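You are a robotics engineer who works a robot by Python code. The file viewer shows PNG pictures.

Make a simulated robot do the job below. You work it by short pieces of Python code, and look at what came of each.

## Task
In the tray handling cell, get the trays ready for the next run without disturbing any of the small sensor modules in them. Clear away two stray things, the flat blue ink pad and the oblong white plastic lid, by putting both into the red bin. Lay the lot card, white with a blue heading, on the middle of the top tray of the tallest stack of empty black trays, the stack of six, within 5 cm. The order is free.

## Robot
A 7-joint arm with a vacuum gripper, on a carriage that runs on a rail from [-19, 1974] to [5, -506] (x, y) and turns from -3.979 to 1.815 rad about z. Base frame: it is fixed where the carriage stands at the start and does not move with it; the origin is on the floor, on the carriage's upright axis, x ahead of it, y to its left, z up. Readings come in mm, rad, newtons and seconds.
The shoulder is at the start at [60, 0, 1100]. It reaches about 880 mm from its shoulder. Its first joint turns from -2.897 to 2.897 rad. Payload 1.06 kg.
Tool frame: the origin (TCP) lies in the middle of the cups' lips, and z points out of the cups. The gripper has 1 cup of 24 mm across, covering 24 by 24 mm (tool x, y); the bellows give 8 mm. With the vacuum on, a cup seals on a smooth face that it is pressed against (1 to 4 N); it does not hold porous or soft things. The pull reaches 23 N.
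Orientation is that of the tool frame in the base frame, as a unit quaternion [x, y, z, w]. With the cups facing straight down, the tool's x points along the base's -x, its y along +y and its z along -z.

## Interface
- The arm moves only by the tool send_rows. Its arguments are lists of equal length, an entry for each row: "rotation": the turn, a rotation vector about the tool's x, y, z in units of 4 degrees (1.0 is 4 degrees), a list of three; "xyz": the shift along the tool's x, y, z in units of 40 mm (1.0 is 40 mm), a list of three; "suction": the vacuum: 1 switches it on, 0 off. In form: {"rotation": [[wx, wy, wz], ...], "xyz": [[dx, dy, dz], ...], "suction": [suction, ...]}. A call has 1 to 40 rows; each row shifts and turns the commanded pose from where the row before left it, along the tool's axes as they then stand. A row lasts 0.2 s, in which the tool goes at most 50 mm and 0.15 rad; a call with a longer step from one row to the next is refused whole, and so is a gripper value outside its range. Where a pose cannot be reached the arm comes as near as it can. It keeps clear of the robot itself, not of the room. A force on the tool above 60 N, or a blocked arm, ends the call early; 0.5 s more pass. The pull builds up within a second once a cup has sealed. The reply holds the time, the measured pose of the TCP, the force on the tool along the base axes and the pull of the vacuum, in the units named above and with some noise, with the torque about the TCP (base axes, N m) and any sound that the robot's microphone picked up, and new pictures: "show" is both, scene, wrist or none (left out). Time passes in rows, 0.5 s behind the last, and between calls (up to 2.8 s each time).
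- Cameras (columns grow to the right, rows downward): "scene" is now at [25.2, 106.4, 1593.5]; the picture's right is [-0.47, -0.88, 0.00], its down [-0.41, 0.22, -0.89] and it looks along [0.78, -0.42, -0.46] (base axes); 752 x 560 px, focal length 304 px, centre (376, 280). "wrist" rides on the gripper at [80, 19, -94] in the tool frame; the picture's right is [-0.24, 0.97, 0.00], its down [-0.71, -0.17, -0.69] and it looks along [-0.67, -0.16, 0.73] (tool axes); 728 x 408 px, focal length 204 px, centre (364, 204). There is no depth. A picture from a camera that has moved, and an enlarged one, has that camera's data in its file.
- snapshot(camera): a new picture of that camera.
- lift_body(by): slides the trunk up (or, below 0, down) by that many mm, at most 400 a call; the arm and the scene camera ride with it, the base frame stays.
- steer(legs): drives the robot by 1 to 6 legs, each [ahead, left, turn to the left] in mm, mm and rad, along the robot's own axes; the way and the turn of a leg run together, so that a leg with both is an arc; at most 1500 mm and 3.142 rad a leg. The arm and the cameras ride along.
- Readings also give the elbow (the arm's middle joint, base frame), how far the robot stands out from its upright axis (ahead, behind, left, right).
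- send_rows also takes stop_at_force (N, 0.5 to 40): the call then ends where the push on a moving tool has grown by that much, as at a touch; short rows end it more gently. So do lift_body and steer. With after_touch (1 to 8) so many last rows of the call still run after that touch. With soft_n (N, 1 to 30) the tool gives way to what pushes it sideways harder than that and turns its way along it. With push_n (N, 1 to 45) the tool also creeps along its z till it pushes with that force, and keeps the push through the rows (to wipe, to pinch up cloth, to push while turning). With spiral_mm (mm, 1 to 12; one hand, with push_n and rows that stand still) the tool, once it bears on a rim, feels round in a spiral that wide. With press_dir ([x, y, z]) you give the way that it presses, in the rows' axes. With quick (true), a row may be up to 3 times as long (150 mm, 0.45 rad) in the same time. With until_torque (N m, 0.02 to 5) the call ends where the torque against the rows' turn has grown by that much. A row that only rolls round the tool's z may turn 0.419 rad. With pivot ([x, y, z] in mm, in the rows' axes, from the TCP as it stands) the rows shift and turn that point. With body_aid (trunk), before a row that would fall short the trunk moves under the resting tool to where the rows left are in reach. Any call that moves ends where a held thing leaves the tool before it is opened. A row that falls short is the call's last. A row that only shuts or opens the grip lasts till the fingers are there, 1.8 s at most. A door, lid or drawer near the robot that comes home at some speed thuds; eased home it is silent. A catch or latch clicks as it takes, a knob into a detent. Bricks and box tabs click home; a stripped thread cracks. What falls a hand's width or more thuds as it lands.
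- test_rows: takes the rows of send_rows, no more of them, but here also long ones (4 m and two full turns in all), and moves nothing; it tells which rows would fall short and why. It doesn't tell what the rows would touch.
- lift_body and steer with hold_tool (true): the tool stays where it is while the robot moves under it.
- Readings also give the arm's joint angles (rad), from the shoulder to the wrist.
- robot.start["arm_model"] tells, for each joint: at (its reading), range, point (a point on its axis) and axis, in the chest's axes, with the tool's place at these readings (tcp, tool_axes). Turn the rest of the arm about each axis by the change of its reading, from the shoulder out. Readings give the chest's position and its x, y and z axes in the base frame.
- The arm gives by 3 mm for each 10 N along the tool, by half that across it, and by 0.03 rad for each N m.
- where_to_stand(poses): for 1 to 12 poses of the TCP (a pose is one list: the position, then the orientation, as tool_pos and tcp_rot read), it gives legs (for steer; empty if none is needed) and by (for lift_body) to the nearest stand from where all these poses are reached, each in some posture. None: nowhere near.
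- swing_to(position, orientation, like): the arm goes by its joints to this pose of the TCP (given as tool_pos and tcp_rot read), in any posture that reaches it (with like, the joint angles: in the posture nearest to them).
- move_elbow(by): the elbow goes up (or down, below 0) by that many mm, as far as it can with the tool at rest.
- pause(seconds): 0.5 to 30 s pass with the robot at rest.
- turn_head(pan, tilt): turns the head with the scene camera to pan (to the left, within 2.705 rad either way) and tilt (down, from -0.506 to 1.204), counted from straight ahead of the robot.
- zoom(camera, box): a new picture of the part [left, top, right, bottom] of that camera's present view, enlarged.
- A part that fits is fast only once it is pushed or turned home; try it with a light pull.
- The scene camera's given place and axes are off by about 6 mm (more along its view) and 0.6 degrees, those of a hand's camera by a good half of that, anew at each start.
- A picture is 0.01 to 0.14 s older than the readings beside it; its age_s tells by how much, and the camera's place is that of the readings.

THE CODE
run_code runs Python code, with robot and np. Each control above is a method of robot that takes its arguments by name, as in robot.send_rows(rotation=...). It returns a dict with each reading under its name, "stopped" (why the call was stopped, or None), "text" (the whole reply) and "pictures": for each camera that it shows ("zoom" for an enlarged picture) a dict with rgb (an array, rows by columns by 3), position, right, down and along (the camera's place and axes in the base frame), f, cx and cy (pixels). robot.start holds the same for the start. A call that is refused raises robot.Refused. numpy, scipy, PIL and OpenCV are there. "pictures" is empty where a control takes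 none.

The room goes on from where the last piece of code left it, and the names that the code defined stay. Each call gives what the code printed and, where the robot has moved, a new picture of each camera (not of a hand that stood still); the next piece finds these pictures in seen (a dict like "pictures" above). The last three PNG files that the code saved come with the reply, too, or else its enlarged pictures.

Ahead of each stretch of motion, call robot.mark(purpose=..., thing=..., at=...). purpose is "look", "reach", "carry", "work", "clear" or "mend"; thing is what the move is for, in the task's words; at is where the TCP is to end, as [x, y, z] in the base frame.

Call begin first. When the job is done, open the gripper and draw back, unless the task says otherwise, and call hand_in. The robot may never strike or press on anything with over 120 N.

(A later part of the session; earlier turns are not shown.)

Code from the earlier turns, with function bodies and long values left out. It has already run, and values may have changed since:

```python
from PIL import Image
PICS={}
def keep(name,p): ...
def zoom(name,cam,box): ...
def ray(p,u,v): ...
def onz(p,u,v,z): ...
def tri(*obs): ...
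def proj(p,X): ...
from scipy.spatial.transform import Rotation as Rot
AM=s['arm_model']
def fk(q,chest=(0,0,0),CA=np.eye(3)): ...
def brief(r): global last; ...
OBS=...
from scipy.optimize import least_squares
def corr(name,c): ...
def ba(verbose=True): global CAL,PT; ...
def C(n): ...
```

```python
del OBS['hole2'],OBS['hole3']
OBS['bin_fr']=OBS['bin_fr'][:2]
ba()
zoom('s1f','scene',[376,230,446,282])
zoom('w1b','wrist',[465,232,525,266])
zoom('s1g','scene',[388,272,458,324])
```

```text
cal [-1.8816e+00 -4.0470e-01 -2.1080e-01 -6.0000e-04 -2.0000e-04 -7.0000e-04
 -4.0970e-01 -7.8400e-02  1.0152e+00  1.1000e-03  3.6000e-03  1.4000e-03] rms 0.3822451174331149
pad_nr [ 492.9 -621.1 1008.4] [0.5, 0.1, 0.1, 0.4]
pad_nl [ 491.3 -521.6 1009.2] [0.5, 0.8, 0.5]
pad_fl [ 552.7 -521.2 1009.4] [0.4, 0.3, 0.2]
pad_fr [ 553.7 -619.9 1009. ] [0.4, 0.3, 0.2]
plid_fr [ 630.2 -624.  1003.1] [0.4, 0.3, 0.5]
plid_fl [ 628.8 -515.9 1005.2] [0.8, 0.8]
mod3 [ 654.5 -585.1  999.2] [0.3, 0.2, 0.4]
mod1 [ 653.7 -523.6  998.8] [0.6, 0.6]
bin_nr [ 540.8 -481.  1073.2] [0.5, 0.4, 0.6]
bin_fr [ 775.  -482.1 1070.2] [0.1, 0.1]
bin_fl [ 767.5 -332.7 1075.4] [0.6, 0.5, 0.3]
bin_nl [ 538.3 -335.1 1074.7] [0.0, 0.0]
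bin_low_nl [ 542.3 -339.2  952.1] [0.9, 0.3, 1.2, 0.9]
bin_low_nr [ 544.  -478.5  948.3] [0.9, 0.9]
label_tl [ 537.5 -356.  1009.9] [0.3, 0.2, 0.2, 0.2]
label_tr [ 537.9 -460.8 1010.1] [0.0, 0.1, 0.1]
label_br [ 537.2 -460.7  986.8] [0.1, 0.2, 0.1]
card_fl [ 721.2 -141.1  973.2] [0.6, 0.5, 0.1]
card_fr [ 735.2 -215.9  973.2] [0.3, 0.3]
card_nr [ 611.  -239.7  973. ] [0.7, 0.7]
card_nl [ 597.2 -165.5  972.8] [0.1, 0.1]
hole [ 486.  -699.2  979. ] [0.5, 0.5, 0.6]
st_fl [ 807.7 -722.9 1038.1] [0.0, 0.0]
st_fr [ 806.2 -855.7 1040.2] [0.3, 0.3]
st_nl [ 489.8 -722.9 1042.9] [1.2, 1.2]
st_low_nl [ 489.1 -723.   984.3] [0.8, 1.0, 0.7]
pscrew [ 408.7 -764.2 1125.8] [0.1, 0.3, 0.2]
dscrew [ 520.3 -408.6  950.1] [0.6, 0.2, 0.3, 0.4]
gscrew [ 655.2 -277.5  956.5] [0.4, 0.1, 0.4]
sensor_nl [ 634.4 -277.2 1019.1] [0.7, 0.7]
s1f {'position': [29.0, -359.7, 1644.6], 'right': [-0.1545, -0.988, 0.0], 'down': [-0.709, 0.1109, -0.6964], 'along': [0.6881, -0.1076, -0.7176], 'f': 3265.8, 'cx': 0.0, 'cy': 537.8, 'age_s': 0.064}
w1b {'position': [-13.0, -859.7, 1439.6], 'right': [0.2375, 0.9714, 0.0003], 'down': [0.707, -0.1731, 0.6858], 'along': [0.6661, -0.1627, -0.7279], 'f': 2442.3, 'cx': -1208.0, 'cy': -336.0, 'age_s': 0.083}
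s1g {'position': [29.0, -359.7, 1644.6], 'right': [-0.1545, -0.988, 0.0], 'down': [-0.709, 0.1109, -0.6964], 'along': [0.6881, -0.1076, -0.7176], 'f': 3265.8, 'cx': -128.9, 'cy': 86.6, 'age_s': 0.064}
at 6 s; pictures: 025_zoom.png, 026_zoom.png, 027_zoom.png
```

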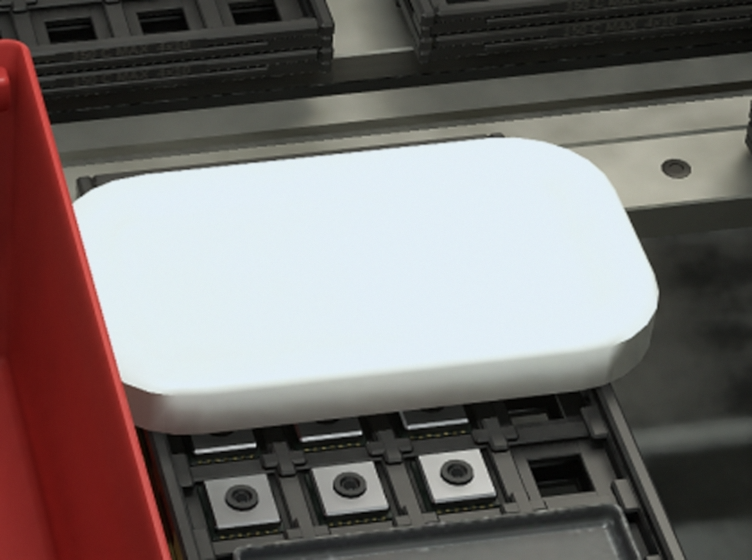

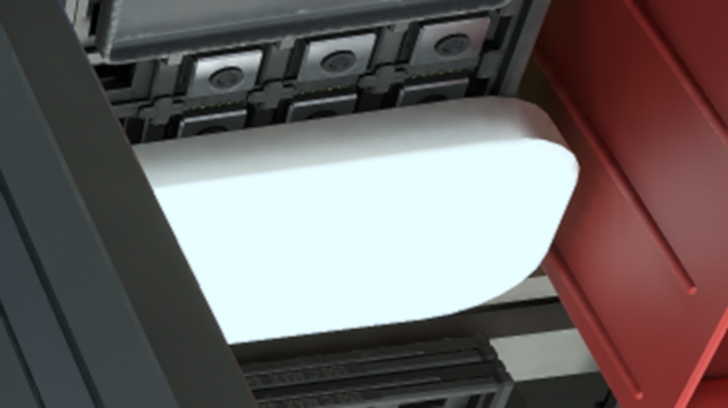

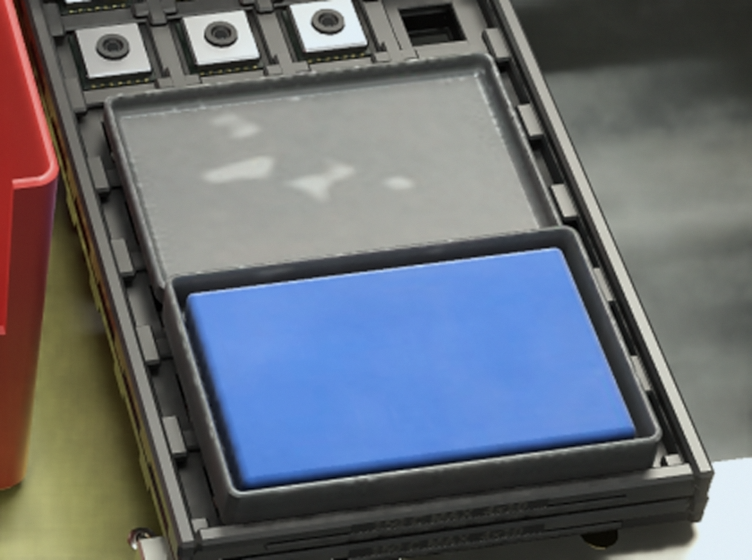

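```python
import cv2
def ortho(pn,z,xr,yr,sc=3):
    p=C(pn)
    xs=np.arange(xr[1],xr[0],-1/sc);ys=np.arange(yr[1],yr[0],-1/sc)
    X,Y=np.meshgrid(xs,ys,indexing='ij');D=np.stack([X,Y,np.full_like(X,z)],-1)-p['position']
    zz=D@p['along'];u=p['cx']+p['f']*(D@p['right'])/zz;v=p['cy']+p['f']*(D@p['down'])/zz
    im=cv2.remap(np.ascontiguousarray(p['rgb']).astype(np.uint8),u.astype(np.float32),v.astype(np.float32),cv2.INTER_LINEAR)
    for x in range(int(np.ceil(xr[0]/20)*20),int(xr[1]),20):
        r_=int((xr[1]-x)*sc);cv2.line(im,(0,r_),(8,r_),(0,255,0),1);cv2.putText(im,str(x),(9,r_+4),0,0.35,(0,255,0),1)
        for y in range(int(np.ceil(yr[0]/20)*20),int(yr[1]),20):
            cv2.circle(im,(int((yr[1]-y)*sc),r_),1,(0,200,0),-1)
    for y in range(int(np.ceil(yr[0]/20)*20),int(yr[1]),20):
        c_=int((yr[1]-y)*sc);cv2.putText(im,str(-y),(c_-10,10),0,0.35,(0,255,0),1)
    return im
for z in (1010,1014,1018):
    print(z)
    print(' s1 near',onz(C('s1f'),165,392,z).round(1),onz(C('s1f'),612,341,z).round(1),'far',onz(C('s1f'),135,177,z).round(1),onz(C('s1f'),505,138,z).round(1),'right',onz(C('s1f'),618,193,z).round(1),onz(C('s1f'),655,275,z).round(1))
    print(' w1 near',onz(C('w1b'),160,186,z).round(1),onz(C('w1b'),520,139,z).round(1),'far',onz(C('w1b'),235,343,z).round(1),onz(C('w1b'),430,318,z).round(1),'left',onz(C('w1b'),575,186,z).round(1),onz(C('w1b'),548,250,z).round(1))
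    print(' s0 right',onz(C('s0b'),275,143,z).round(1),onz(C('s0b'),330,176,z).round(1),'far',onz(C('s0b'),110,166,z).round(1),onz(C('s0b'),205,136,z).round(1),'near',onz(C('s0b'),232,253,z).round(1),onz(C('s0b'),320,218,z).round(1))
print('lid bottom near edge',[onz(C('s1f'),170,433,z).round(1) for z in (998,1000,1002)])
for n,u,v,z in [('case nl',228,497,1009),('case nr',663,440,1009),('case fl',168,277,1009),('case fr',575,226,1009),('cover fl',104,97,1003),('cover fr',492,54,1003),('cover in fl',122,116,998),('cover in fr',478,74,998)]:
    print(n,onz(C('s1g'),u,v,z).round(1))
for n,u,v,z in [('floor fl',231,224,953),('floor fr',452,200,953),('top in fl',203,63,1074),('top in fr',461,38,1074),('top in nl',231,369,1074),('top in nr',540,332,1074),('lip l',211,84,1062),('lip r',455,57,1062),('front top l',260,447,1022),('front top r',519,413,1022),('cut l',248,372,1074),('cut r',524,337,1074)]:
    print(n,onz(C('s1d'),u,v,z).round(1))
print(tri((C('s1d'),260,449),(C('s0c'),618,190)))
Image.fromarray(np.hstack([ortho('s1f',1014,(660,820),(-680,-470),2),ortho('w1b',1014,(660,820),(-680,-470),2),ortho('s0b',1014,(660,820),(-680,-470),2)])).save('o1.png')
Image.fromarray(np.hstack([ortho('s1d',1074,(510,800),(-510,-310),2),ortho('w1a',1074,(510,800),(-510,-310),2),ortho('s0a',1074,(510,800),(-510,-310),2)])).save('o2.png')
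```

```text
1010
 s1 near [ 687.2 -507.8 1010. ] [ 688.5 -638.9 1010. ] far [ 781.9 -516.7 1010. ] [ 782.9 -632.5 1010. ] right [ 752.2 -659.3 1010. ] [ 714.3 -659.5 1010. ]
 w1 near [ 689.5 -603.  1010. ] [ 689.9 -502.5 1010. ] far [ 789.5 -567.  1010. ] [ 788.8 -507.9 1010. ] left [ 720.  -480.5 1010. ] [ 755.5 -480.1 1010. ]
 s0 right [ 759.3 -663.3 1010. ] [ 713.8 -664.9 1010. ] far [ 784.8 -556.1 1010. ] [ 786.2 -630.9 1010. ] near [ 677.  -556.8 1010. ] [ 681.4 -626.2 1010. ]
1014
 s1 near [ 683.1 -506.9 1014. ] [ 684.3 -637.1 1014. ] far [ 777.2 -515.7 1014. ] [ 778.1 -630.7 1014. ] right [ 747.6 -657.4 1014. ] [ 710.  -657.6 1014. ]
 w1 near [ 683.  -605.4 1014. ] [ 683.3 -505.8 1014. ] far [ 782.  -569.7 1014. ] [ 781.3 -511.1 1014. ] left [ 713.2 -484.1 1014. ] [ 748.4 -483.7 1014. ]
 s0 right [ 754.2 -658.  1014. ] [ 709.1 -659.6 1014. ] far [ 779.6 -551.5 1014. ] [ 781.  -625.9 1014. ] near [ 672.5 -552.2 1014. ] [ 676.9 -621.2 1014. ]
1018
 s1 near [ 679.  -505.9 1018. ] [ 680.2 -635.3 1018. ] far [ 772.4 -514.7 1018. ] [ 773.4 -629.  1018. ] right [ 743.  -655.5 1018. ] [ 705.7 -655.7 1018. ]
 w1 near [ 676.4 -607.8 1018. ] [ 676.8 -509.1 1018. ] far [ 774.6 -572.4 1018. ] [ 773.8 -514.4 1018. ] left [ 706.3 -487.6 1018. ] [ 741.2 -487.2 1018. ]
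 s0 right [ 749.2 -652.7 1018. ] [ 704.4 -654.3 1018. ] far [ 774.4 -547.  1018. ] [ 775.8 -620.8 1018. ] near [ 668.1 -547.7 1018. ] [ 672.4 -616.2 1018. ]
lid bottom near edge [array([ 682.7, -508.8,  998. ]), array([ 680.7, -508.4, 1000. ]), array([ 678.7, -507.9, 1002. ])]
case nl [ 488.8 -517.  1009. ]
case nr [ 489.3 -626.5 1009. ]
case fl [ 559.6 -517.8 1009. ]
case fr [ 560.5 -626.4 1009. ]
cover fl [ 630.7 -516.1 1003. ]
cover fr [ 630.4 -625.4 1003. ]
cover in fl [ 627.5 -520.7  998. ]
cover in fr [ 628.1 -621.5  998. ]
floor fl [ 764.8 -340.5  953. ]
floor fr [ 765.3 -473.4  953. ]
top in fl [ 765.  -336.6 1074. ]
top in fr [ 765.3 -478.3 1074. ]
top in nl [ 541.5 -337.5 1074. ]
top in nr [ 542.4 -479.4 1074. ]
lip l [ 761.4 -339.5 1062. ]
lip r [ 764.3 -474.8 1062. ]
front top l [ 536.9 -346.  1022. ]
front top r [ 538.7 -470.5 1022. ]
cut l [ 538.5 -344.9 1074. ]
cut r [ 540.4 -471.6 1074. ]
(array([ 538.5, -345.8, 1018.5]), [0.0, 0.0])
at 6 s; pictures: o1.png, o2.png
```

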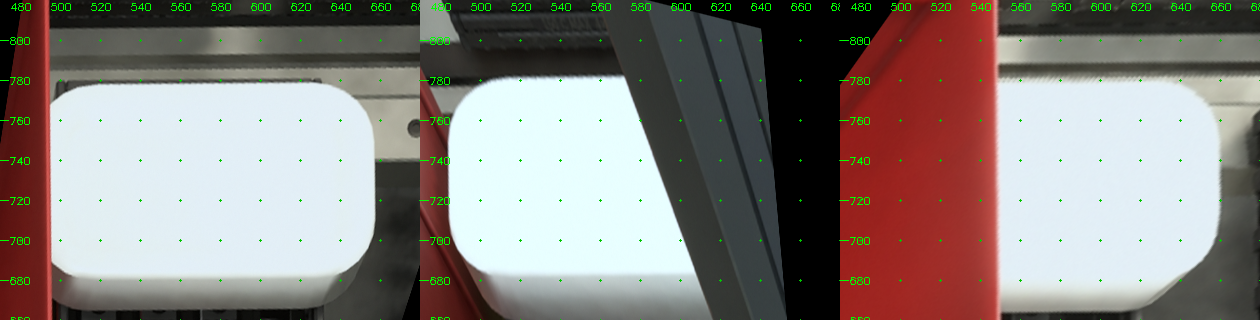

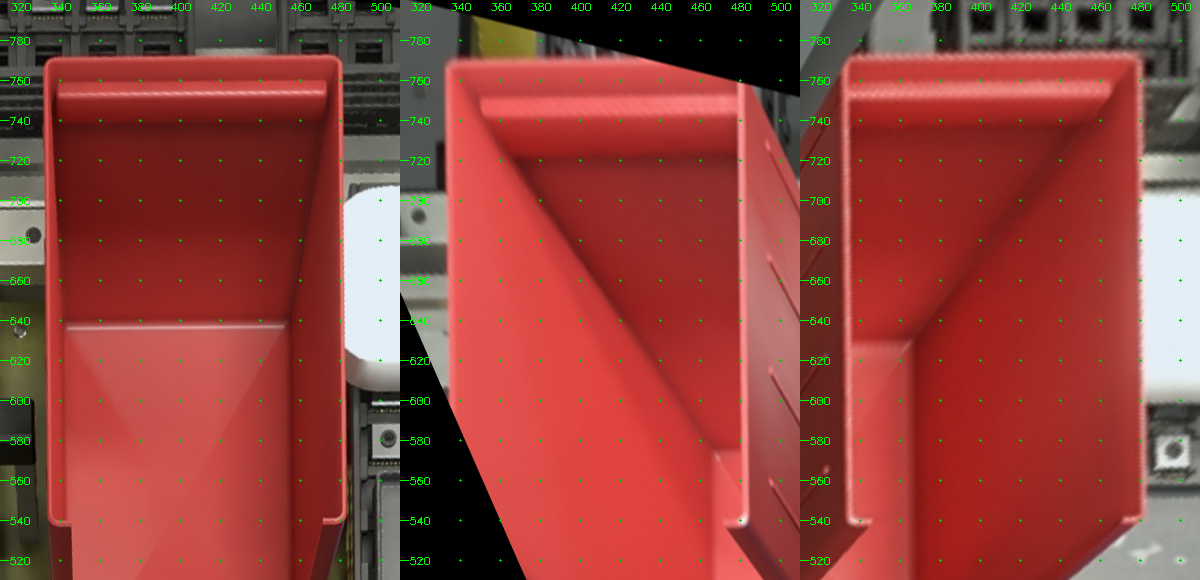

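```python
from scipy.interpolate import CubicSpline, PchipInterpolator
R0=Rot.from_quat([0,1,0,0])
def RY(deg): return Rot.from_euler('z',deg,degrees=True)*R0
def cur():
    return np.array(last['tool_pos'],float),Rot.from_quat(last['tcp_rot'])
def yaw_of(R): 
    return (R*R0.inv()).as_euler('zyx',degrees=True)[0]
def plan(wps,vmax=42,wmax=0.13,acc=12,start=None,vend=0):
    """wps: list of (x,y,z,yaw). Smooth path from the present pose; returns list of (p,R)"""
    p0,Rs=start or cur();y0=yaw_of(Rs)
    W=np.array([[*p0,y0]]+[list(w) for w in wps],float)
    k=vmax/np.degrees(wmax)
    d=np.sqrt((np.diff(W[:,:3],axis=0)**2).sum(1)+(0.5*k*np.diff(W[:,3]))**2)
    t=np.r_[0,np.cumsum(d)]
    sp=PchipInterpolator(t,W);tt=np.linspace(0,t[-1],2000);P=sp(tt)
    ds=np.maximum(np.linalg.norm(np.diff(P[:,:3],axis=0),axis=1),k*np.abs(np.diff(P[:,3])))
    S=np.r_[0,np.cumsum(ds)];L=S[-1]
    n=1
    while True:
        i=np.arange(n);v=np.minimum(vmax,np.minimum(acc*(i+0.6),vend+acc*(n-i-0.4)))
        if v.sum()>=L: break
        n+=1
    sv=np.cumsum(v)*L/v.sum()
    Q=sp(np.interp(sv,S,tt))
    tilt=(Rs*RY(y0).inv()).as_rotvec()
    return [(q[:3],Rot.from_rotvec(tilt*(1-f))*RY(q[3])) for q,f in zip(Q,sv/L)]
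def rows(poses,suc,start=None):
    p,R=start or cur();xyz=[];rot=[]
    for p2,R2 in poses:
        xyz.append((R.inv().apply(p2-p)/40).tolist());rot.append((np.degrees((R.inv()*R2).as_rotvec())/4).tolist());p,R=p2,R2
    return dict(rotation=rot,xyz=xyz,suction=[suc]*len(xyz) if np.isscalar(suc) else list(suc))
P=plan([(195,-735,1325,25),(305,-605,1285,55),(430,-548,1230,78),(580,-556,1150,90),(700,-570,1078,90),(723,-571,1040,90)])
for p,R in P: print(p.round(),round(yaw_of(R)),'post',np.hypot(p[0]-np.clip(p[0],405,441),p[1]+705 if p[1]>-705 else 0).round(),'cam',(p+R.apply([80,19,-94])).round())
print(robot.test_rows(**rows(P,0))['text'])
```

```text
[  70. -875. 1345.] 1 post 335.0 cam [ -10. -857. 1439.]
[  83. -861. 1344.] 3 post 322.0 cam [   2. -846. 1438.]
[ 103. -839. 1342.] 6 post 302.0 cam [  21. -829. 1436.]
[ 130. -809. 1338.] 11 post 275.0 cam [  47. -806. 1432.]
[ 156. -779. 1333.] 17 post 249.0 cam [  74. -784. 1427.]
[ 183. -749. 1328.] 22 post 222.0 cam [ 101. -762. 1422.]
[ 208. -719. 1322.] 28 post 197.0 cam [ 129. -740. 1416.]
[ 232. -687. 1314.] 35 post 174.0 cam [ 156. -717. 1408.]
[ 256. -655. 1305.] 42 post 158.0 cam [ 183. -694. 1399.]
[ 281. -626. 1295.] 49 post 147.0 cam [ 214. -674. 1389.]
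[ 310. -601. 1283.] 56 post 140.0 cam [ 250. -657. 1377.]
[ 342. -580. 1270.] 63 post 140.0 cam [ 289. -643. 1364.]
[ 375. -562. 1255.] 70 post 146.0 cam [ 329. -630. 1349.]
[ 410. -550. 1240.] 75 post 155.0 cam [ 371. -623. 1334.]
[ 446. -548. 1222.] 80 post 157.0 cam [ 413. -624. 1316.]
[ 482. -549. 1204.] 84 post 161.0 cam [ 455. -627. 1298.]
[ 518. -551. 1185.] 87 post 172.0 cam [ 495. -630. 1279.]
[ 553. -554. 1165.] 89 post 188.0 cam [ 533. -634. 1259.]
[ 588. -557. 1146.] 90 post 209.0 cam [ 569. -637. 1240.]
[ 624. -561. 1127.] 90 post 233.0 cam [ 605. -641. 1221.]
[ 660. -566. 1109.] 90 post 259.0 cam [ 641. -646. 1203.]
[ 692. -569. 1086.] 90 post 286.0 cam [ 673. -649. 1180.]
[ 711. -571. 1063.] 90 post 302.0 cam [ 692. -651. 1157.]
[ 720. -571. 1046.] 90 post 310.0 cam [ 701. -651. 1140.]
[ 723. -571. 1040.] 90 post 312.0 cam [ 704. -651. 1134.]
every row is in reach
at 6 s; pictures: scene, wrist
```

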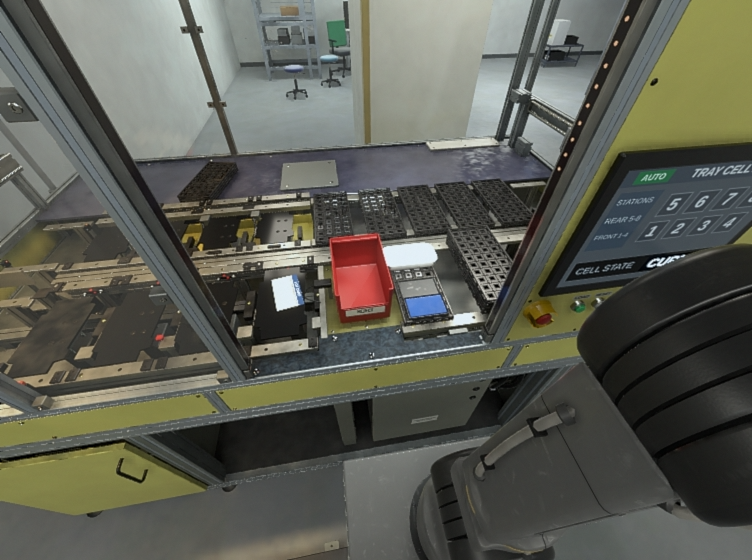

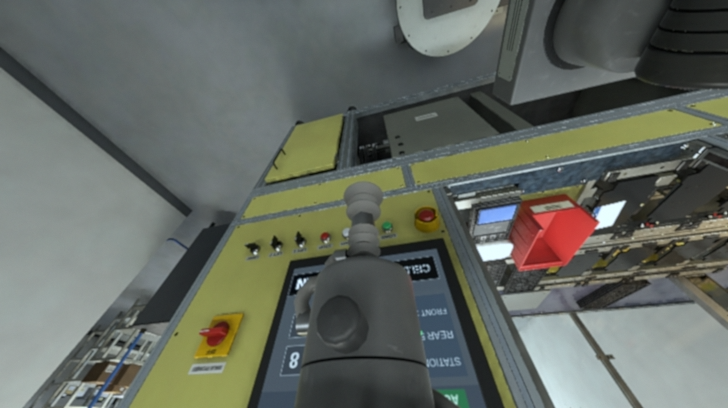

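```python
def go(P,suc,show='none',**kw):
    r=robot.send_rows(**rows(P,suc),show=show,**kw);brief(r)
    extra=[l for l in r['text'].split('\n') if l.split(':')[0] not in r]
    if extra: print(extra)
    return r
P=plan([(190,-730,1325,25),(300,-590,1285,55),(440,-525,1225,80)])
t=robot.test_rows(**rows(P,0))['text'];print(t)
if t.startswith('every'):
    robot.mark(purpose='reach',thing='oblong white plastic lid',at=[723,-571,1014])
    r=go(P,0)
```

```text
every row is in reach
{'stopped': None, 'time_s': 9.8, 'tool_pos': [440.9, -526.0, 1224.1], 'tcp_rot': [-0.643, 0.766, -0.001, 0.0], 'force': [-0.4, -0.1, -0.7], 'torque': [0.01, 0.03, -0.02], 'pull': 0.0, 'joint angles': [1.311, 0.009, 1.246, 1.929, -0.01, 1.208, -1.459], 'elbow': [100.6, -504.8, 1509.5], "joints allow a turn about the tool's z of": [4.363, -2.618], 'trunk travel left (down, up)': [-587.0, 3.0], 'robot x, y, heading': [4.0, -499.3, -0.006], 'chest position': [4.9, -498.0, 1180.0], 'head pan, tilt': [-0.152, 0.801]}
at 10 s; pictures: scene, wrist
```

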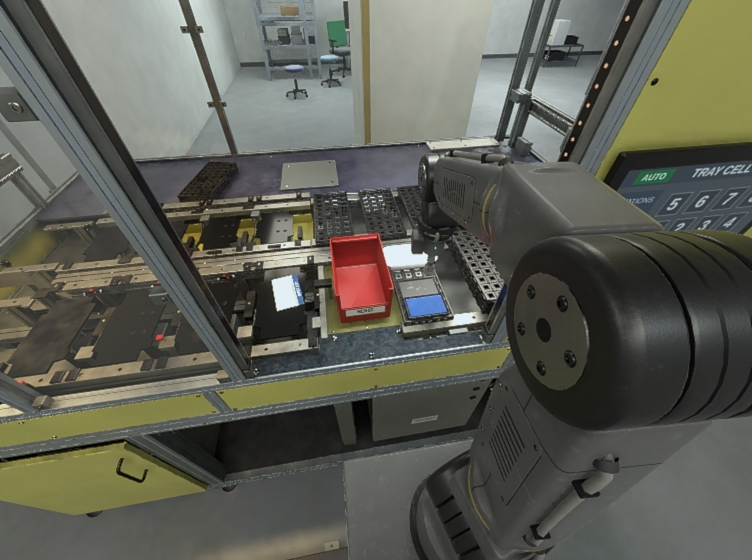

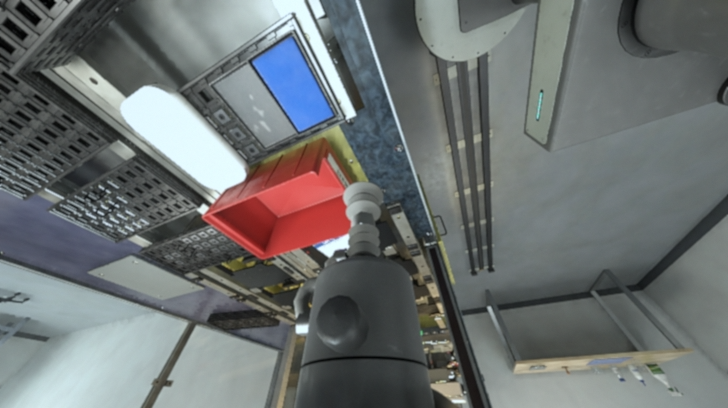

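```python
keep('s2',seen['scene']);keep('w2',seen['wrist'])
def chest(): return np.array(last['chest position']),np.array(last['chest axes']).T
def FK(q): return fk(q,*chest())
tcp,Rt,pts=FK(last['joint angles']);print(tcp,pts.round())
print('hub',onz('s2',544,329,pts[3][2]).round())
print([proj('s2',p).round().tolist() for p in pts],proj('s2',tcp))
print('wrist hub',onz('s2',423,172,pts[5][2]).round())
RNG=np.array(AM['range'])
def swivel(pts):
    S,E,W=pts[1],pts[3],pts[5];n=(W-S)/np.linalg.norm(W-S)
    up=np.array([0,0,1.])-n*n[2];up/=np.linalg.norm(up);left=np.cross(up,n)
    e=pts[4]-S
    return np.degrees(np.arctan2(e@left,e@up))
def ik(p,R,sw,q0):
    def f(q):
        t,Rm,pts=FK(q)
        return np.r_[t-p,200*(Rot.from_matrix(Rm)*R.inv()).as_rotvec(),0.5*(swivel(pts)-sw),0.01*(q-q0)]
    so=least_squares(f,np.clip(q0,RNG[:,0]+.01,RNG[:,1]-.01),bounds=(RNG[:,0],RNG[:,1]))
    return so.x,np.linalg.norm(so.fun[:6])
def dpost(P):
    P=np.atleast_2d(P)
    r=np.hypot(P[:,0]-np.clip(P[:,0],405,443),np.maximum(P[:,1]+704,0))
    l=np.hypot(P[:,0]-np.clip(P[:,0],405,445),np.minimum(P[:,1]+112,0))
    return r.min().round(),l.min().round()
def clear(q):
    t,Rm,pts=FK(q)
    fa=pts[4]-pts[5];fa/=np.linalg.norm(fa)
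    fore=np.linspace(pts[5],pts[5]+fa*348,30)
    return dict(tcp=t.round().tolist(),elbow=pts[3].round().tolist(),sw=round(swivel(pts)),fore=dpost(fore),elb=dpost(pts[3])[0],cam=dpost(t+Rm@[80,19,-94])[0],tilt=round(np.degrees(np.arccos(-Rm[2,2].clip(-1,1)))))
np.set_printoptions(suppress=True,legacy='1.25')
qc=np.array(last['joint angles'])
for sw in (0,25):
    q,e=ik(np.array([715,-570,1075.]),RY(90),sw,np.array([0.1,1.1,0,0.6,0,1.3,-1.6]));print(sw,q.round(3),e)
    for a in np.linspace(0,1,9): print('  ',clear(qc+(q-qc)*a))
zoom('s2a','scene',[390,135,590,284]);
```

```text
[ 440.43493674 -526.03816628 1225.08818357] [[  65. -498. 1016.]
 [  65. -498. 1180.]
 [  65. -499. 1279.]
 [ 103. -503. 1511.]
 [ 219. -511. 1507.]
 [ 440. -526. 1423.]
 [ 440. -526. 1353.]]
hub [ 107. -461. 1511.]
[[458.0, 526.0], [483.0, 510.0], [509.0, 494.0], [622.0, 326.0], [525.0, 211.0], [443.0, 177.0], [436.0, 216.0]] [427.09836231 270.74910957]
wrist hub [ 460. -500. 1423.]
0 [ 0.107  1.056  0.     0.73   0.     1.356 -1.681] 1.9288742525930546e-07
   {'tcp': [440.0, -526.0, 1225.0], 'elbow': [103.0, -503.0, 1511.0], 'sw': -1, 'fore': (178.0, 411.0), 'elb': 363.0, 'cam': 103.0, 'tilt': 0}
   {'tcp': [480.0, -541.0, 1252.0], 'elbow': [120.0, -543.0, 1506.0], 'sw': -9, 'fore': (142.0, 448.0), 'elb': 327.0, 'cam': 78.0, 'tilt': 8}
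   {'tcp': [519.0, -562.0, 1261.0], 'elbow': [148.0, -575.0, 1493.0], 'sw': -15, 'fore': (106.0, 483.0), 'elb': 287.0, 'cam': 61.0, 'tilt': 13}
   {'tcp': [558.0, -582.0, 1253.0], 'elbow': [185.0, -598.0, 1475.0], 'sw': -18, 'fore': (78.0, 510.0), 'elb': 245.0, 'cam': 76.0, 'tilt': 17}
   {'tcp': [596.0, -599.0, 1229.0], 'elbow': [226.0, -609.0, 1450.0], 'sw': -19, 'fore': (63.0, 523.0), 'elb': 203.0, 'cam': 111.0, 'tilt': 18}
   {'tcp': [632.0, -608.0, 1193.0], 'elbow': [268.0, -606.0, 1421.0], 'sw': -17, 'fore': (65.0, 518.0), 'elb': 168.0, 'cam': 149.0, 'tilt': 16}
   {'tcp': [664.0, -607.0, 1152.0], 'elbow': [309.0, -592.0, 1387.0], 'sw': -13, 'fore': (84.0, 497.0), 'elb': 148.0, 'cam': 186.0, 'tilt': 13}
   {'tcp': [691.0, -595.0, 1112.0], 'elbow': [343.0, -566.0, 1350.0], 'sw': -7, 'fore': (118.0, 463.0), 'elb': 151.0, 'cam': 221.0, 'tilt': 7}
   {'tcp': [715.0, -570.0, 1075.0], 'elbow': [370.0, -532.0, 1311.0], 'sw': 0, 'fore': (163.0, 422.0), 'elb': 176.0, 'cam': 259.0, 'tilt': 0}
25 [-0.068  1.094 -0.49   0.73   0.44   1.389 -1.831] 5.122731032055242e-07
   {'tcp': [440.0, -526.0, 1225.0], 'elbow': [103.0, -503.0, 1511.0], 'sw': -1, 'fore': (178.0, 411.0), 'elb': 363.0, 'cam': 103.0, 'tilt': 0}
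   {'tcp': [479.0, -547.0, 1249.0], 'elbow': [121.0, -545.0, 1505.0], 'sw': -8, 'fore': (127.0, 460.0), 'elb': 325.0, 'cam': 69.0, 'tilt': 10}
   {'tcp': [518.0, -574.0, 1252.0], 'elbow': [153.0, -579.0, 1491.0], 'sw': -13, 'fore': (81.0, 502.0), 'elb': 282.0, 'cam': 44.0, 'tilt': 18}
   {'tcp': [556.0, -601.0, 1235.0], 'elbow': [193.0, -599.0, 1471.0], 'sw': -15, 'fore': (49.0, 527.0), 'elb': 236.0, 'cam': 64.0, 'tilt': 22}
   {'tcp': [593.0, -622.0, 1203.0], 'elbow': [238.0, -606.0, 1444.0], 'sw': -12, 'fore': (39.0, 527.0), 'elb': 194.0, 'cam': 100.0, 'tilt': 23}
   {'tcp': [627.0, -633.0, 1165.0], 'elbow': [282.0, -597.0, 1413.0], 'sw': -6, 'fore': (51.0, 505.0), 'elb': 163.0, 'cam': 136.0, 'tilt': 21}
   {'tcp': [658.0, -630.0, 1127.0], 'elbow': [322.0, -574.0, 1378.0], 'sw': 2, 'fore': (85.0, 470.0), 'elb': 154.0, 'cam': 173.0, 'tilt': 16}
   {'tcp': [687.0, -611.0, 1097.0], 'elbow': [354.0, -539.0, 1341.0], 'sw': 13, 'fore': (136.0, 424.0), 'elb': 172.0, 'cam': 213.0, 'tilt': 9}
   {'tcp': [715.0, -570.0, 1075.0], 'elbow': [375.0, -496.0, 1303.0], 'sw': 25, 'fore': (200.0, 370.0), 'elb': 211.0, 'cam': 259.0, 'tilt': 0}
s2a {'position': [28.8, -359.2, 1644.3], 'right': [-0.1543, -0.988, 0.0003], 'down': [-0.709, 0.1106, -0.6965], 'along': [0.6881, -0.1077, -0.7176], 'f': 1142.5, 'cx': -52.5, 'cy': 545.0, 'age_s': 0.09}
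at 10 s; pictures: 033_zoom.png
```

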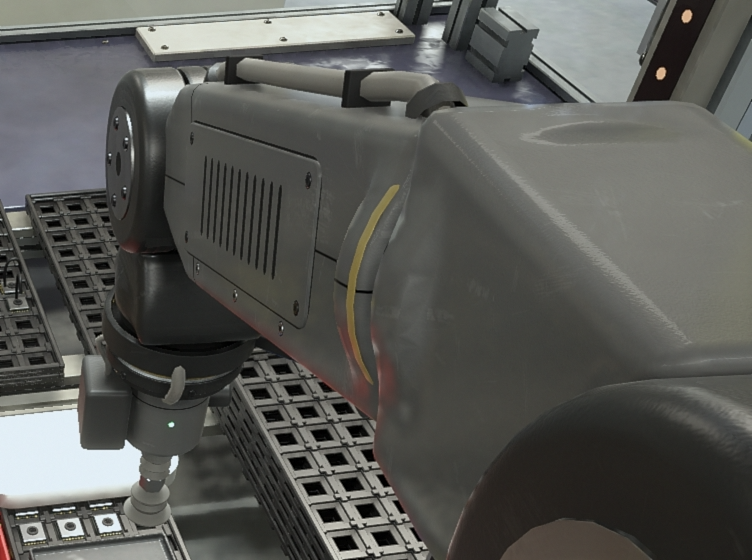

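```python
for tp in ([560,-530,1180.],[620,-540,1145.]):
    q,e=ik(np.array(tp),RY(90),0,np.array([0.1,0.5,0,1.3,0,1.3,-1.6]));print(tp,q.round(3),e)
    for a in np.linspace(0,1,7): print('  ',clear(qc+(q-qc)*a))
```

```text
[560, -530, 1180.0] [ 0.062  0.388  0.001  1.563  0.     1.19  -1.635] 2.794496440199847e-07
   {'tcp': [440.0, -526.0, 1225.0], 'elbow': [103.0, -503.0, 1511.0], 'sw': -1, 'fore': (178.0, 411.0), 'elb': 363.0, 'cam': 103.0, 'tilt': 0}
   {'tcp': [460.0, -530.0, 1233.0], 'elbow': [113.0, -522.0, 1509.0], 'sw': -4, 'fore': (164.0, 426.0), 'elb': 345.0, 'cam': 93.0, 'tilt': 4}
   {'tcp': [480.0, -534.0, 1232.0], 'elbow': [130.0, -535.0, 1505.0], 'sw': -7, 'fore': (153.0, 437.0), 'elb': 323.0, 'cam': 85.0, 'tilt': 6}
   {'tcp': [500.0, -537.0, 1223.0], 'elbow': [152.0, -542.0, 1499.0], 'sw': -8, 'fore': (147.0, 443.0), 'elb': 301.0, 'cam': 84.0, 'tilt': 7}
   {'tcp': [521.0, -538.0, 1209.0], 'elbow': [177.0, -540.0, 1491.0], 'sw': -7, 'fore': (150.0, 441.0), 'elb': 281.0, 'cam': 94.0, 'tilt': 6}
   {'tcp': [541.0, -535.0, 1193.0], 'elbow': [202.0, -528.0, 1482.0], 'sw': -4, 'fore': (161.0, 429.0), 'elb': 268.0, 'cam': 112.0, 'tilt': 4}
   {'tcp': [560.0, -530.0, 1180.0], 'elbow': [224.0, -508.0, 1473.0], 'sw': 0, 'fore': (181.0, 407.0), 'elb': 266.0, 'cam': 136.0, 'tilt': 0}
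[620, -540, 1145.0] [ 0.072  0.604  0.     1.33   0.     1.208 -1.646] 6.490417034516142e-08
   {'tcp': [440.0, -526.0, 1225.0], 'elbow': [103.0, -503.0, 1511.0], 'sw': -1, 'fore': (178.0, 411.0), 'elb': 363.0, 'cam': 103.0, 'tilt': 0}
   {'tcp': [470.0, -534.0, 1239.0], 'elbow': [118.0, -533.0, 1507.0], 'sw': -6, 'fore': (154.0, 436.0), 'elb': 335.0, 'cam': 86.0, 'tilt': 6}
   {'tcp': [501.0, -544.0, 1237.0], 'elbow': [144.0, -554.0, 1499.0], 'sw': -10, 'fore': (134.0, 456.0), 'elb': 301.0, 'cam': 75.0, 'tilt': 9}
   {'tcp': [533.0, -551.0, 1222.0], 'elbow': [178.0, -564.0, 1487.0], 'sw': -11, 'fore': (123.0, 467.0), 'elb': 267.0, 'cam': 83.0, 'tilt': 10}
   {'tcp': [564.0, -553.0, 1198.0], 'elbow': [215.0, -561.0, 1471.0], 'sw': -10, 'fore': (126.0, 464.0), 'elb': 238.0, 'cam': 108.0, 'tilt': 9}
   {'tcp': [593.0, -550.0, 1170.0], 'elbow': [251.0, -544.0, 1453.0], 'sw': -6, 'fore': (144.0, 445.0), 'elb': 222.0, 'cam': 141.0, 'tilt': 6}
   {'tcp': [620.0, -540.0, 1145.0], 'elbow': [283.0, -515.0, 1432.0], 'sw': 0, 'fore': (177.0, 411.0), 'elb': 225.0, 'cam': 179.0, 'tilt': 0}
at 10 s; pictures: none, as the robot has not moved
```

```python
tp=[560,-530,1180.]
q,e=ik(np.array(tp),RY(90),0,np.array([0.1,0.5,0,1.3,0,1.3,-1.6]))
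robot.mark(purpose='reach',thing='oblong white plastic lid',at=[723,-571,1014])
r=robot.swing_to(position=tp,orientation=RY(90).as_quat().tolist(),like=q.tolist());brief(r)
print(clear(r['joint angles']))
if r['stopped'] is None and abs(r['joint angles'][0])<0.4:
    P=plan([(690,-566,1095,90),(723,-571,1036,90)])
    t=robot.test_rows(**rows(P,0))['text'];print(t)
    if t.startswith('every'): r=go(P,0)
```

```text
{'stopped': None, 'time_s': 12.3, 'tool_pos': [559.9, -531.2, 1180.4], 'tcp_rot': [-0.706, 0.708, -0.001, -0.001], 'force': [-0.2, -0.1, -0.1], 'torque': [-0.05, 0.01, -0.01], 'pull': 0.0, 'joint angles': [0.066, 0.387, 0.007, 1.564, -0.003, 1.19, -1.632], 'elbow': [223.1, -507.8, 1474.6], 'trunk travel left (down, up)': [-587.0, 3.0], 'robot x, y, heading': [4.0, -499.4, -0.006], 'chest position': [4.9, -498.5, 1179.9], 'head pan, tilt': [-0.152, 0.801]}
{'tcp': [560.0, -530.0, 1180.0], 'elbow': [224.0, -509.0, 1473.0], 'sw': 0, 'fore': (181.0, 408.0), 'elb': 266.0, 'cam': 135.0, 'tilt': 0}
every row is in reach
{'stopped': None, 'time_s': 14.5, 'tool_pos': [721.5, -569.2, 1035.0], 'tcp_rot': [-0.707, 0.707, -0.001, -0.001], 'force': [0.3, 1.1, 0.7], 'torque': [0.0, -0.01, 0.01], 'pull': 0.0, 'joint angles': [0.108, 1.129, 0.016, 0.705, -0.016, 1.307, -1.672], 'elbow': [378.7, -531.5, 1288.8], "joints allow a turn about the tool's z of": [4.887, -1.396], 'trunk travel left (down, up)': [-587.0, 3.0], 'robot x, y, heading': [4.0, -499.4, -0.006], 'chest position': [5.0, -498.4, 1179.9], 'head pan, tilt': [-0.152, 0.801]}
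at 15 s; pictures: scene, wrist
```

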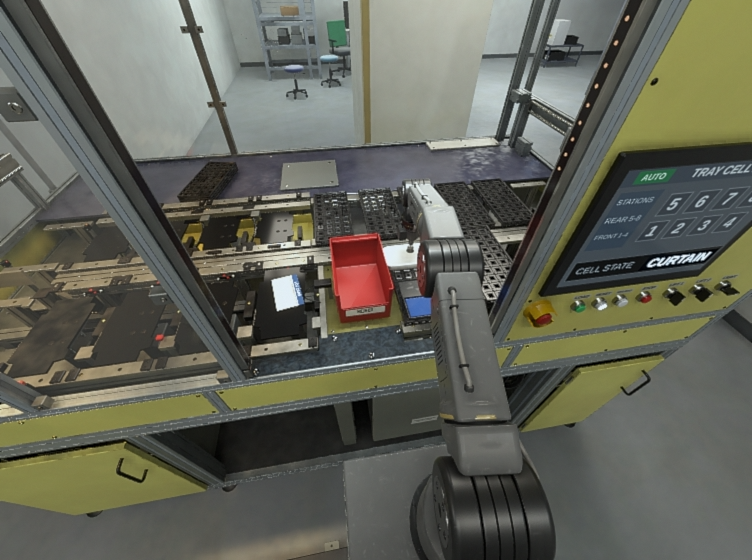

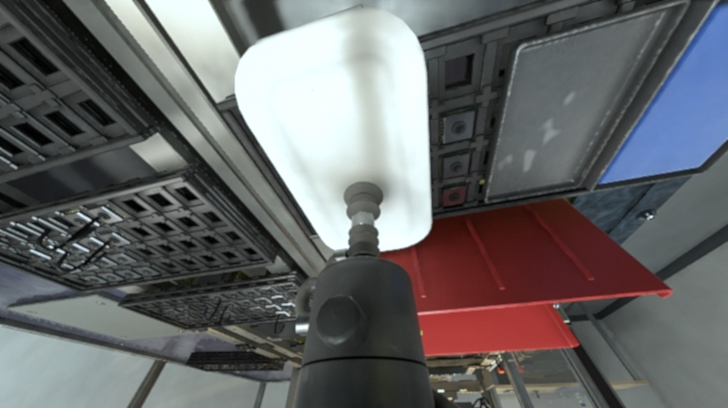

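```python
keep('s3',seen['scene']);keep('w3',seen['wrist'])
Image.fromarray(ortho('w3',1014,(540,820),(-690,-450),2)).save('o1.png')
p=zoom('s3a','scene',[360,175,490,272]);Image.fromarray(p['rgb']).save('o2.png')
print(proj(C('s3a'),last['tool_pos']))
p=zoom('w3a','wrist',[200,0,660,258]);Image.fromarray(p['rgb']).save('o3.png')
for n in ('mod3','mod1','plid_fr','plid_fl','pad_fl'): print(n,proj(C('w3a'),PT[n]).round())
```

```text
s3a {'position': [29.0, -359.7, 1644.2], 'right': [-0.1544, -0.988, 0.0], 'down': [-0.7091, 0.1108, -0.6964], 'along': [0.688, -0.1075, -0.7177], 'f': 1755.0, 'cx': 93.1, 'cy': 606.2, 'age_s': 0.089}
[284.63579476 437.26849778]
w3a {'position': [702.8, -648.9, 1130.5], 'right': [-0.972, 0.235, 0.0003], 'down': [0.1718, 0.7098, 0.6832], 'along': [0.1604, 0.6641, -0.7303], 'f': 321.8, 'cx': 259.6, 'cy': 322.6, 'age_s': 0.075}
mod3 [413. 192.]
mod1 [405. 305.]
plid_fr [512.  52.]
plid_fl [458. 315.]
pad_fl [640. 284.]
at 15 s; pictures: o1.png, o2.png, o3.png
```

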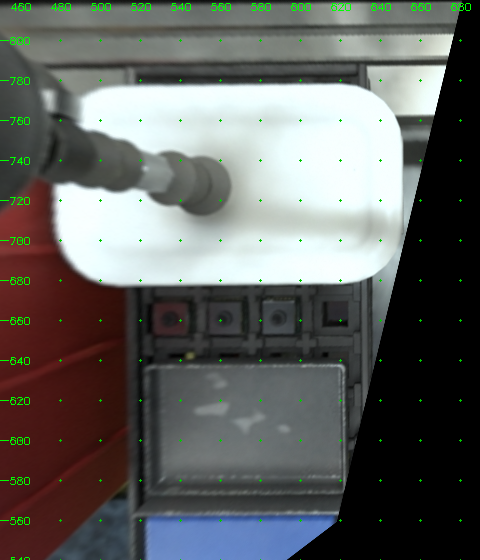

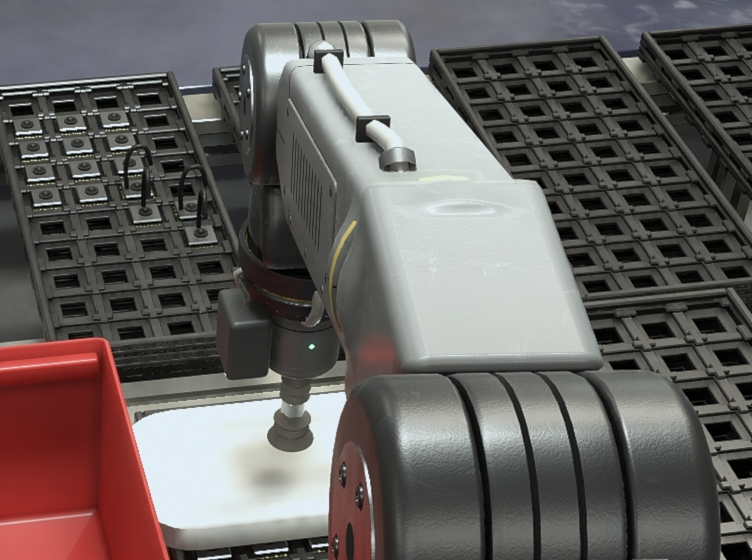

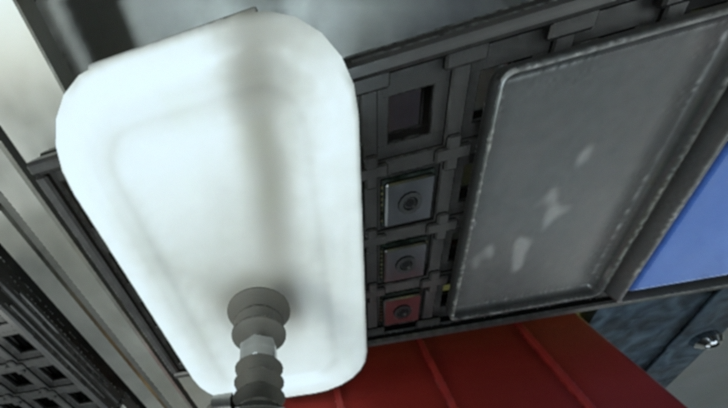

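```python
OBS['mod3'].append(('w3a',410,203));OBS['mod1'].append(('w3a',402,313))
OBS['plid_fr'].append(('w3a',503,68));OBS['plid_fl'].append(('w3a',451,320));OBS['pad_fl'].append(('w3a',630,291))
ba(False)
p=zoom('w3b','wrist',[304,165,424,232])
im=p['rgb'].copy();pc,Rc=cur()
for a in np.linspace(0,2*np.pi,40):
    X=pc+Rc.apply([12*np.cos(a),12*np.sin(a),0])
    cv2.circle(im,tuple(proj(C('w3b'),X).round().astype(int).tolist()),1,(0,255,0),-1)
    cv2.circle(im,tuple(proj('w3b',X).round().astype(int).tolist()),1,(255,0,0),-1)
Image.fromarray(im).save('o2.png')
Image.fromarray(np.hstack([ortho('w3',1015,(640,820),(-690,-450),2),ortho('s1f',1015,(640,820),(-690,-450),2)])).save('o1.png')
for n in ('mod3','mod1','plid_fr','plid_fl','pad_fl','bin_nr','bin_nl','card_fl','st_fl'): print(n,PT[n].round(1),tri(*[(C(a),u,v) for a,u,v in OBS[n]])[1])
```

```text
cal [-5.4387 -0.6857 -2.3309  0.0001  0.0008 -0.0006  1.3942 -0.4727 -0.3399
 -0.0004  0.0046  0.0015] rms 0.40126938843047766
w3b {'position': [702.8, -648.9, 1130.5], 'right': [-0.972, 0.235, 0.0003], 'down': [0.1718, 0.7098, 0.6832], 'along': [0.1604, 0.6641, -0.7303], 'f': 1234.7, 'cx': 364.0, 'cy': 237.4, 'age_s': 0.075}
mod3 [ 653.9 -582.3 1001.4] [0.5, 0.3, 0.4, 0.3]
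mod1 [ 653.1 -520.9 1001.2] [0.5, 0.8, 0.5]
plid_fr [ 630.2 -621.3 1004.8] [0.4, 0.4, 0.6, 0.1]
plid_fl [ 629.3 -513.2 1006.2] [0.7, 1.0, 0.4]
pad_fl [ 553.  -518.5 1010.7] [0.4, 0.2, 0.2, 0.2]
bin_nr [ 540.8 -478.2 1074.8] [0.5, 0.5, 0.6]
bin_nl [ 538.4 -332.2 1076.1] [0.1, 0.1]
card_fl [ 721.5 -138.3  974.8] [0.6, 0.6, 0.1]
st_fl [ 807.9 -720.7 1039.8] [0.0, 0.0]
at 15 s; pictures: o2.png, o1.png
```

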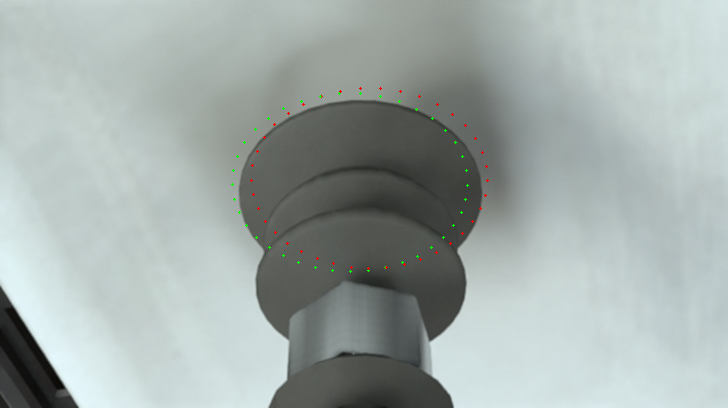

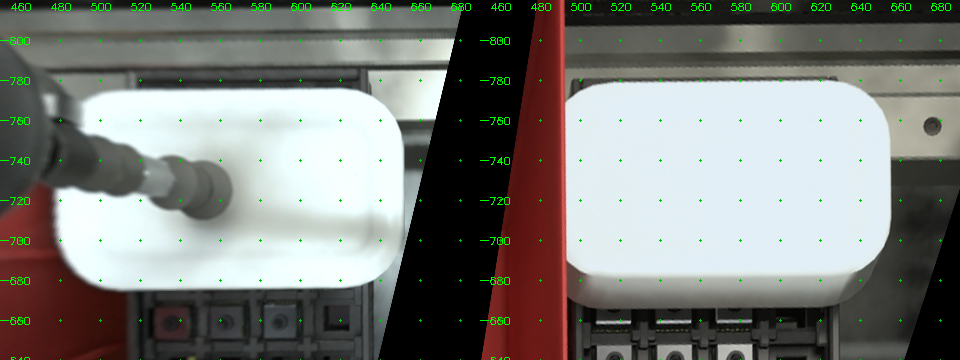

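```python
def down(xy,zfast,zend,yaw,step=2.0):
    p,R=cur();n=max(1,int(np.ceil((p[2]-zfast)/5)));P=[]
    for i in range(1,n+1): P.append((p+(np.array([*xy,zfast])-p)*i/n,RY(yaw)))
    z=zfast
    while z>zend: z-=step;P.append((np.array([*xy,z]),RY(yaw)))
    return P
robot.mark(purpose='reach',thing='oblong white plastic lid',at=[724,-568,1013])
r=go(down((724,-568),1023,1005,90),1,stop_at_force=2.5)
```

```text
{'stopped': "stopped in row 10: the force on the tool changed by as much as was asked; the commanded pose now lies on the row's line, as far along as the tool got", 'time_s': 17.0, 'tool_pos': [724.3, -567.3, 1015.6], 'tcp_rot': [-0.707, 0.707, 0.002, 0.002], 'force': [-0.8, 0.1, -0.1], 'torque': [-0.02, -0.01, 0.03], 'pull': 22.6, 'joint angles': [0.11, 1.171, 0.021, 0.682, -0.012, 1.288, -1.672], 'elbow': [381.3, -534.5, 1273.0], "joints allow a turn about the tool's z of": [4.887, -1.396], 'trunk travel left (down, up)': [-587.0, 3.0], 'robot x, y, heading': [4.0, -499.4, -0.006], 'chest position': [5.0, -498.4, 1179.9], 'head pan, tilt': [-0.152, 0.801], 'stopped in row 10': "the force on the tool changed by as much as was asked; the commanded pose now lies on the row's line, as far along as the tool got"}
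at 17 s; pictures: scene, wrist
```

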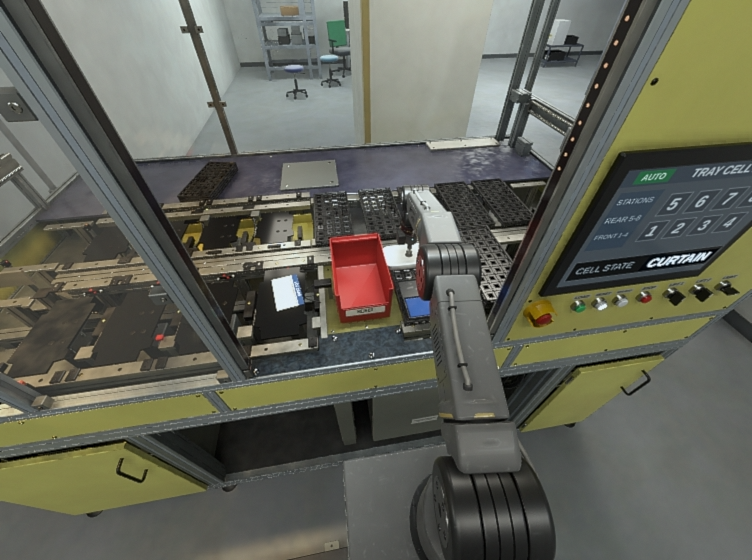

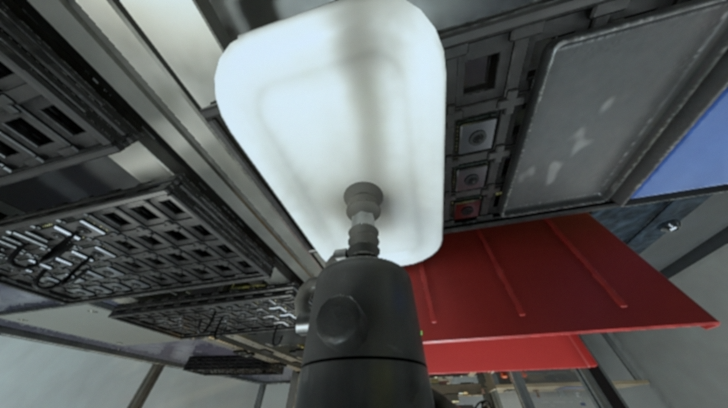

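```python
keep('w4',seen['wrist'])
p,R=cur()
P0=[(p+[0,-0.3,3],RY(90)),(p+[0,-1.2,9],RY(90))]
P=P0+plan([(720,-577,1052,90),(708,-576,1105,88),(685,-520,1128,55),(658,-430,1126,12),(650,-404,1108,0.5)],start=P0[-1],acc=10)
for a,b in P: print(a.round(),round(yaw_of(b)))
t=robot.test_rows(**rows(P,1))['text'];print(t)
if t.startswith('every'):
    robot.mark(purpose='carry',thing='oblong white plastic lid',at=[650,-404,970])
    r=go(P,1)
```

```text
[ 724. -568. 1019.] 90
[ 724. -568. 1025.] 90
[ 724. -571. 1030.] 90
[ 721. -576. 1045.] 90
[ 717. -577. 1070.] 90
[ 709. -576. 1104.] 88
[ 700. -566. 1117.] 81
[ 696. -553. 1122.] 74
[ 692. -540. 1126.] 66
[ 687. -527. 1128.] 59
[ 683. -514. 1128.] 52
[ 678. -499. 1128.] 44
[ 674. -484. 1128.] 37
[ 669. -469. 1127.] 30
[ 665. -453. 1127.] 22
[ 660. -437. 1126.] 15
[ 656. -423. 1124.] 9
[ 653. -413. 1116.] 4
[ 651. -406. 1110.] 2
[ 650. -404. 1108.] 0
every row is in reach
{'stopped': None, 'time_s': 21.2, 'tool_pos': [650.4, -403.2, 1106.1], 'tcp_rot': [-0.006, 1.0, 0.001, 0.001], 'force': [0.3, -0.3, -0.3], 'torque': [0.03, 0.0, 0.0], 'pull': 22.5, 'joint angles': [-0.293, 0.771, -0.223, 1.173, 0.168, 1.215, 0.056], 'elbow': [312.8, -431.6, 1391.7], "joints allow a turn about the tool's z of": [3.316, -3.316], 'trunk travel left (down, up)': [-587.0, 3.0], 'robot x, y, heading': [4.0, -499.4, -0.006], 'chest position': [5.1, -498.3, 1179.9], 'head pan, tilt': [-0.152, 0.801]}
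at 21 s; pictures: scene, wrist
```

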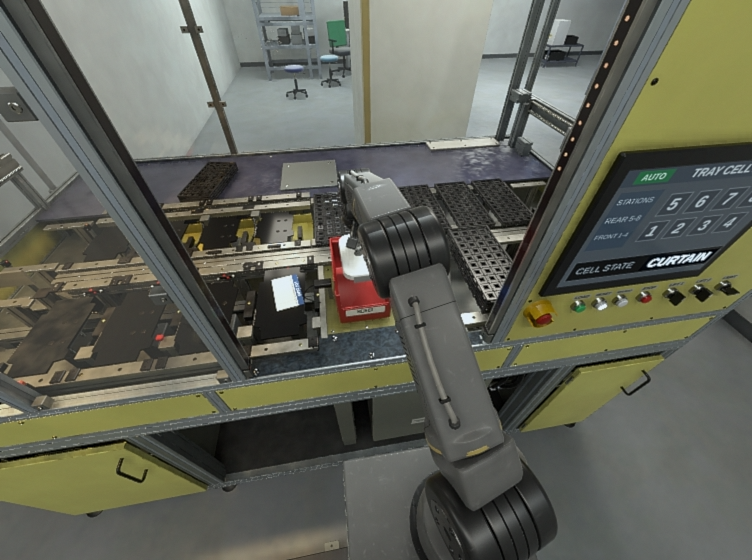

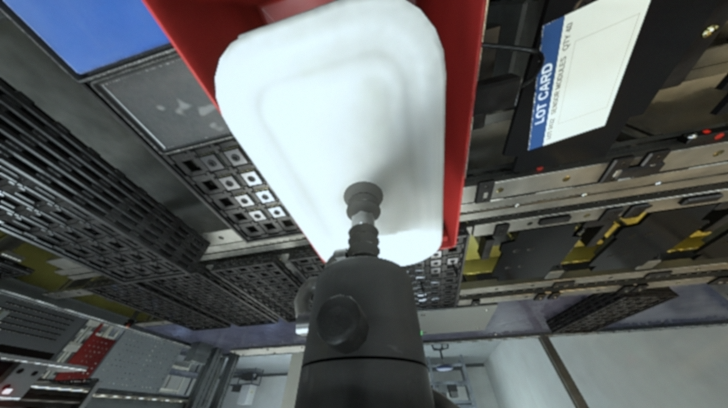

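```python
keep('w5',seen['wrist']);keep('s5',seen['scene'])
Image.fromarray(np.hstack([ortho('w5',1076,(510,800),(-510,-300),2),ortho('w5',1108,(510,800),(-510,-300),2)])).save('o1.png')
p=zoom('w5a','wrist',[70,50,350,250]);Image.fromarray(p['rgb']).save('o2.png')
p=zoom('w5b','wrist',[440,0,728,162]);Image.fromarray(p['rgb']).save('o3.png')
```

```text
w5a {'position': [571.3, -385.0, 1201.1], 'right': [0.2231, 0.9748, 0.0012], 'down': [0.7108, -0.1636, 0.6841], 'along': [0.6671, -0.1518, -0.7294], 'f': 415.2, 'cx': 678.2, 'cy': 314.2, 'age_s': 0.084}
w5b {'position': [571.3, -385.0, 1201.1], 'right': [0.2231, 0.9748, 0.0012], 'down': [0.7108, -0.1636, 0.6841], 'along': [0.6671, -0.1518, -0.7294], 'f': 512.6, 'cx': -188.7, 'cy': 513.8, 'age_s': 0.084}
at 21 s; pictures: o1.png, o2.png, o3.png
```

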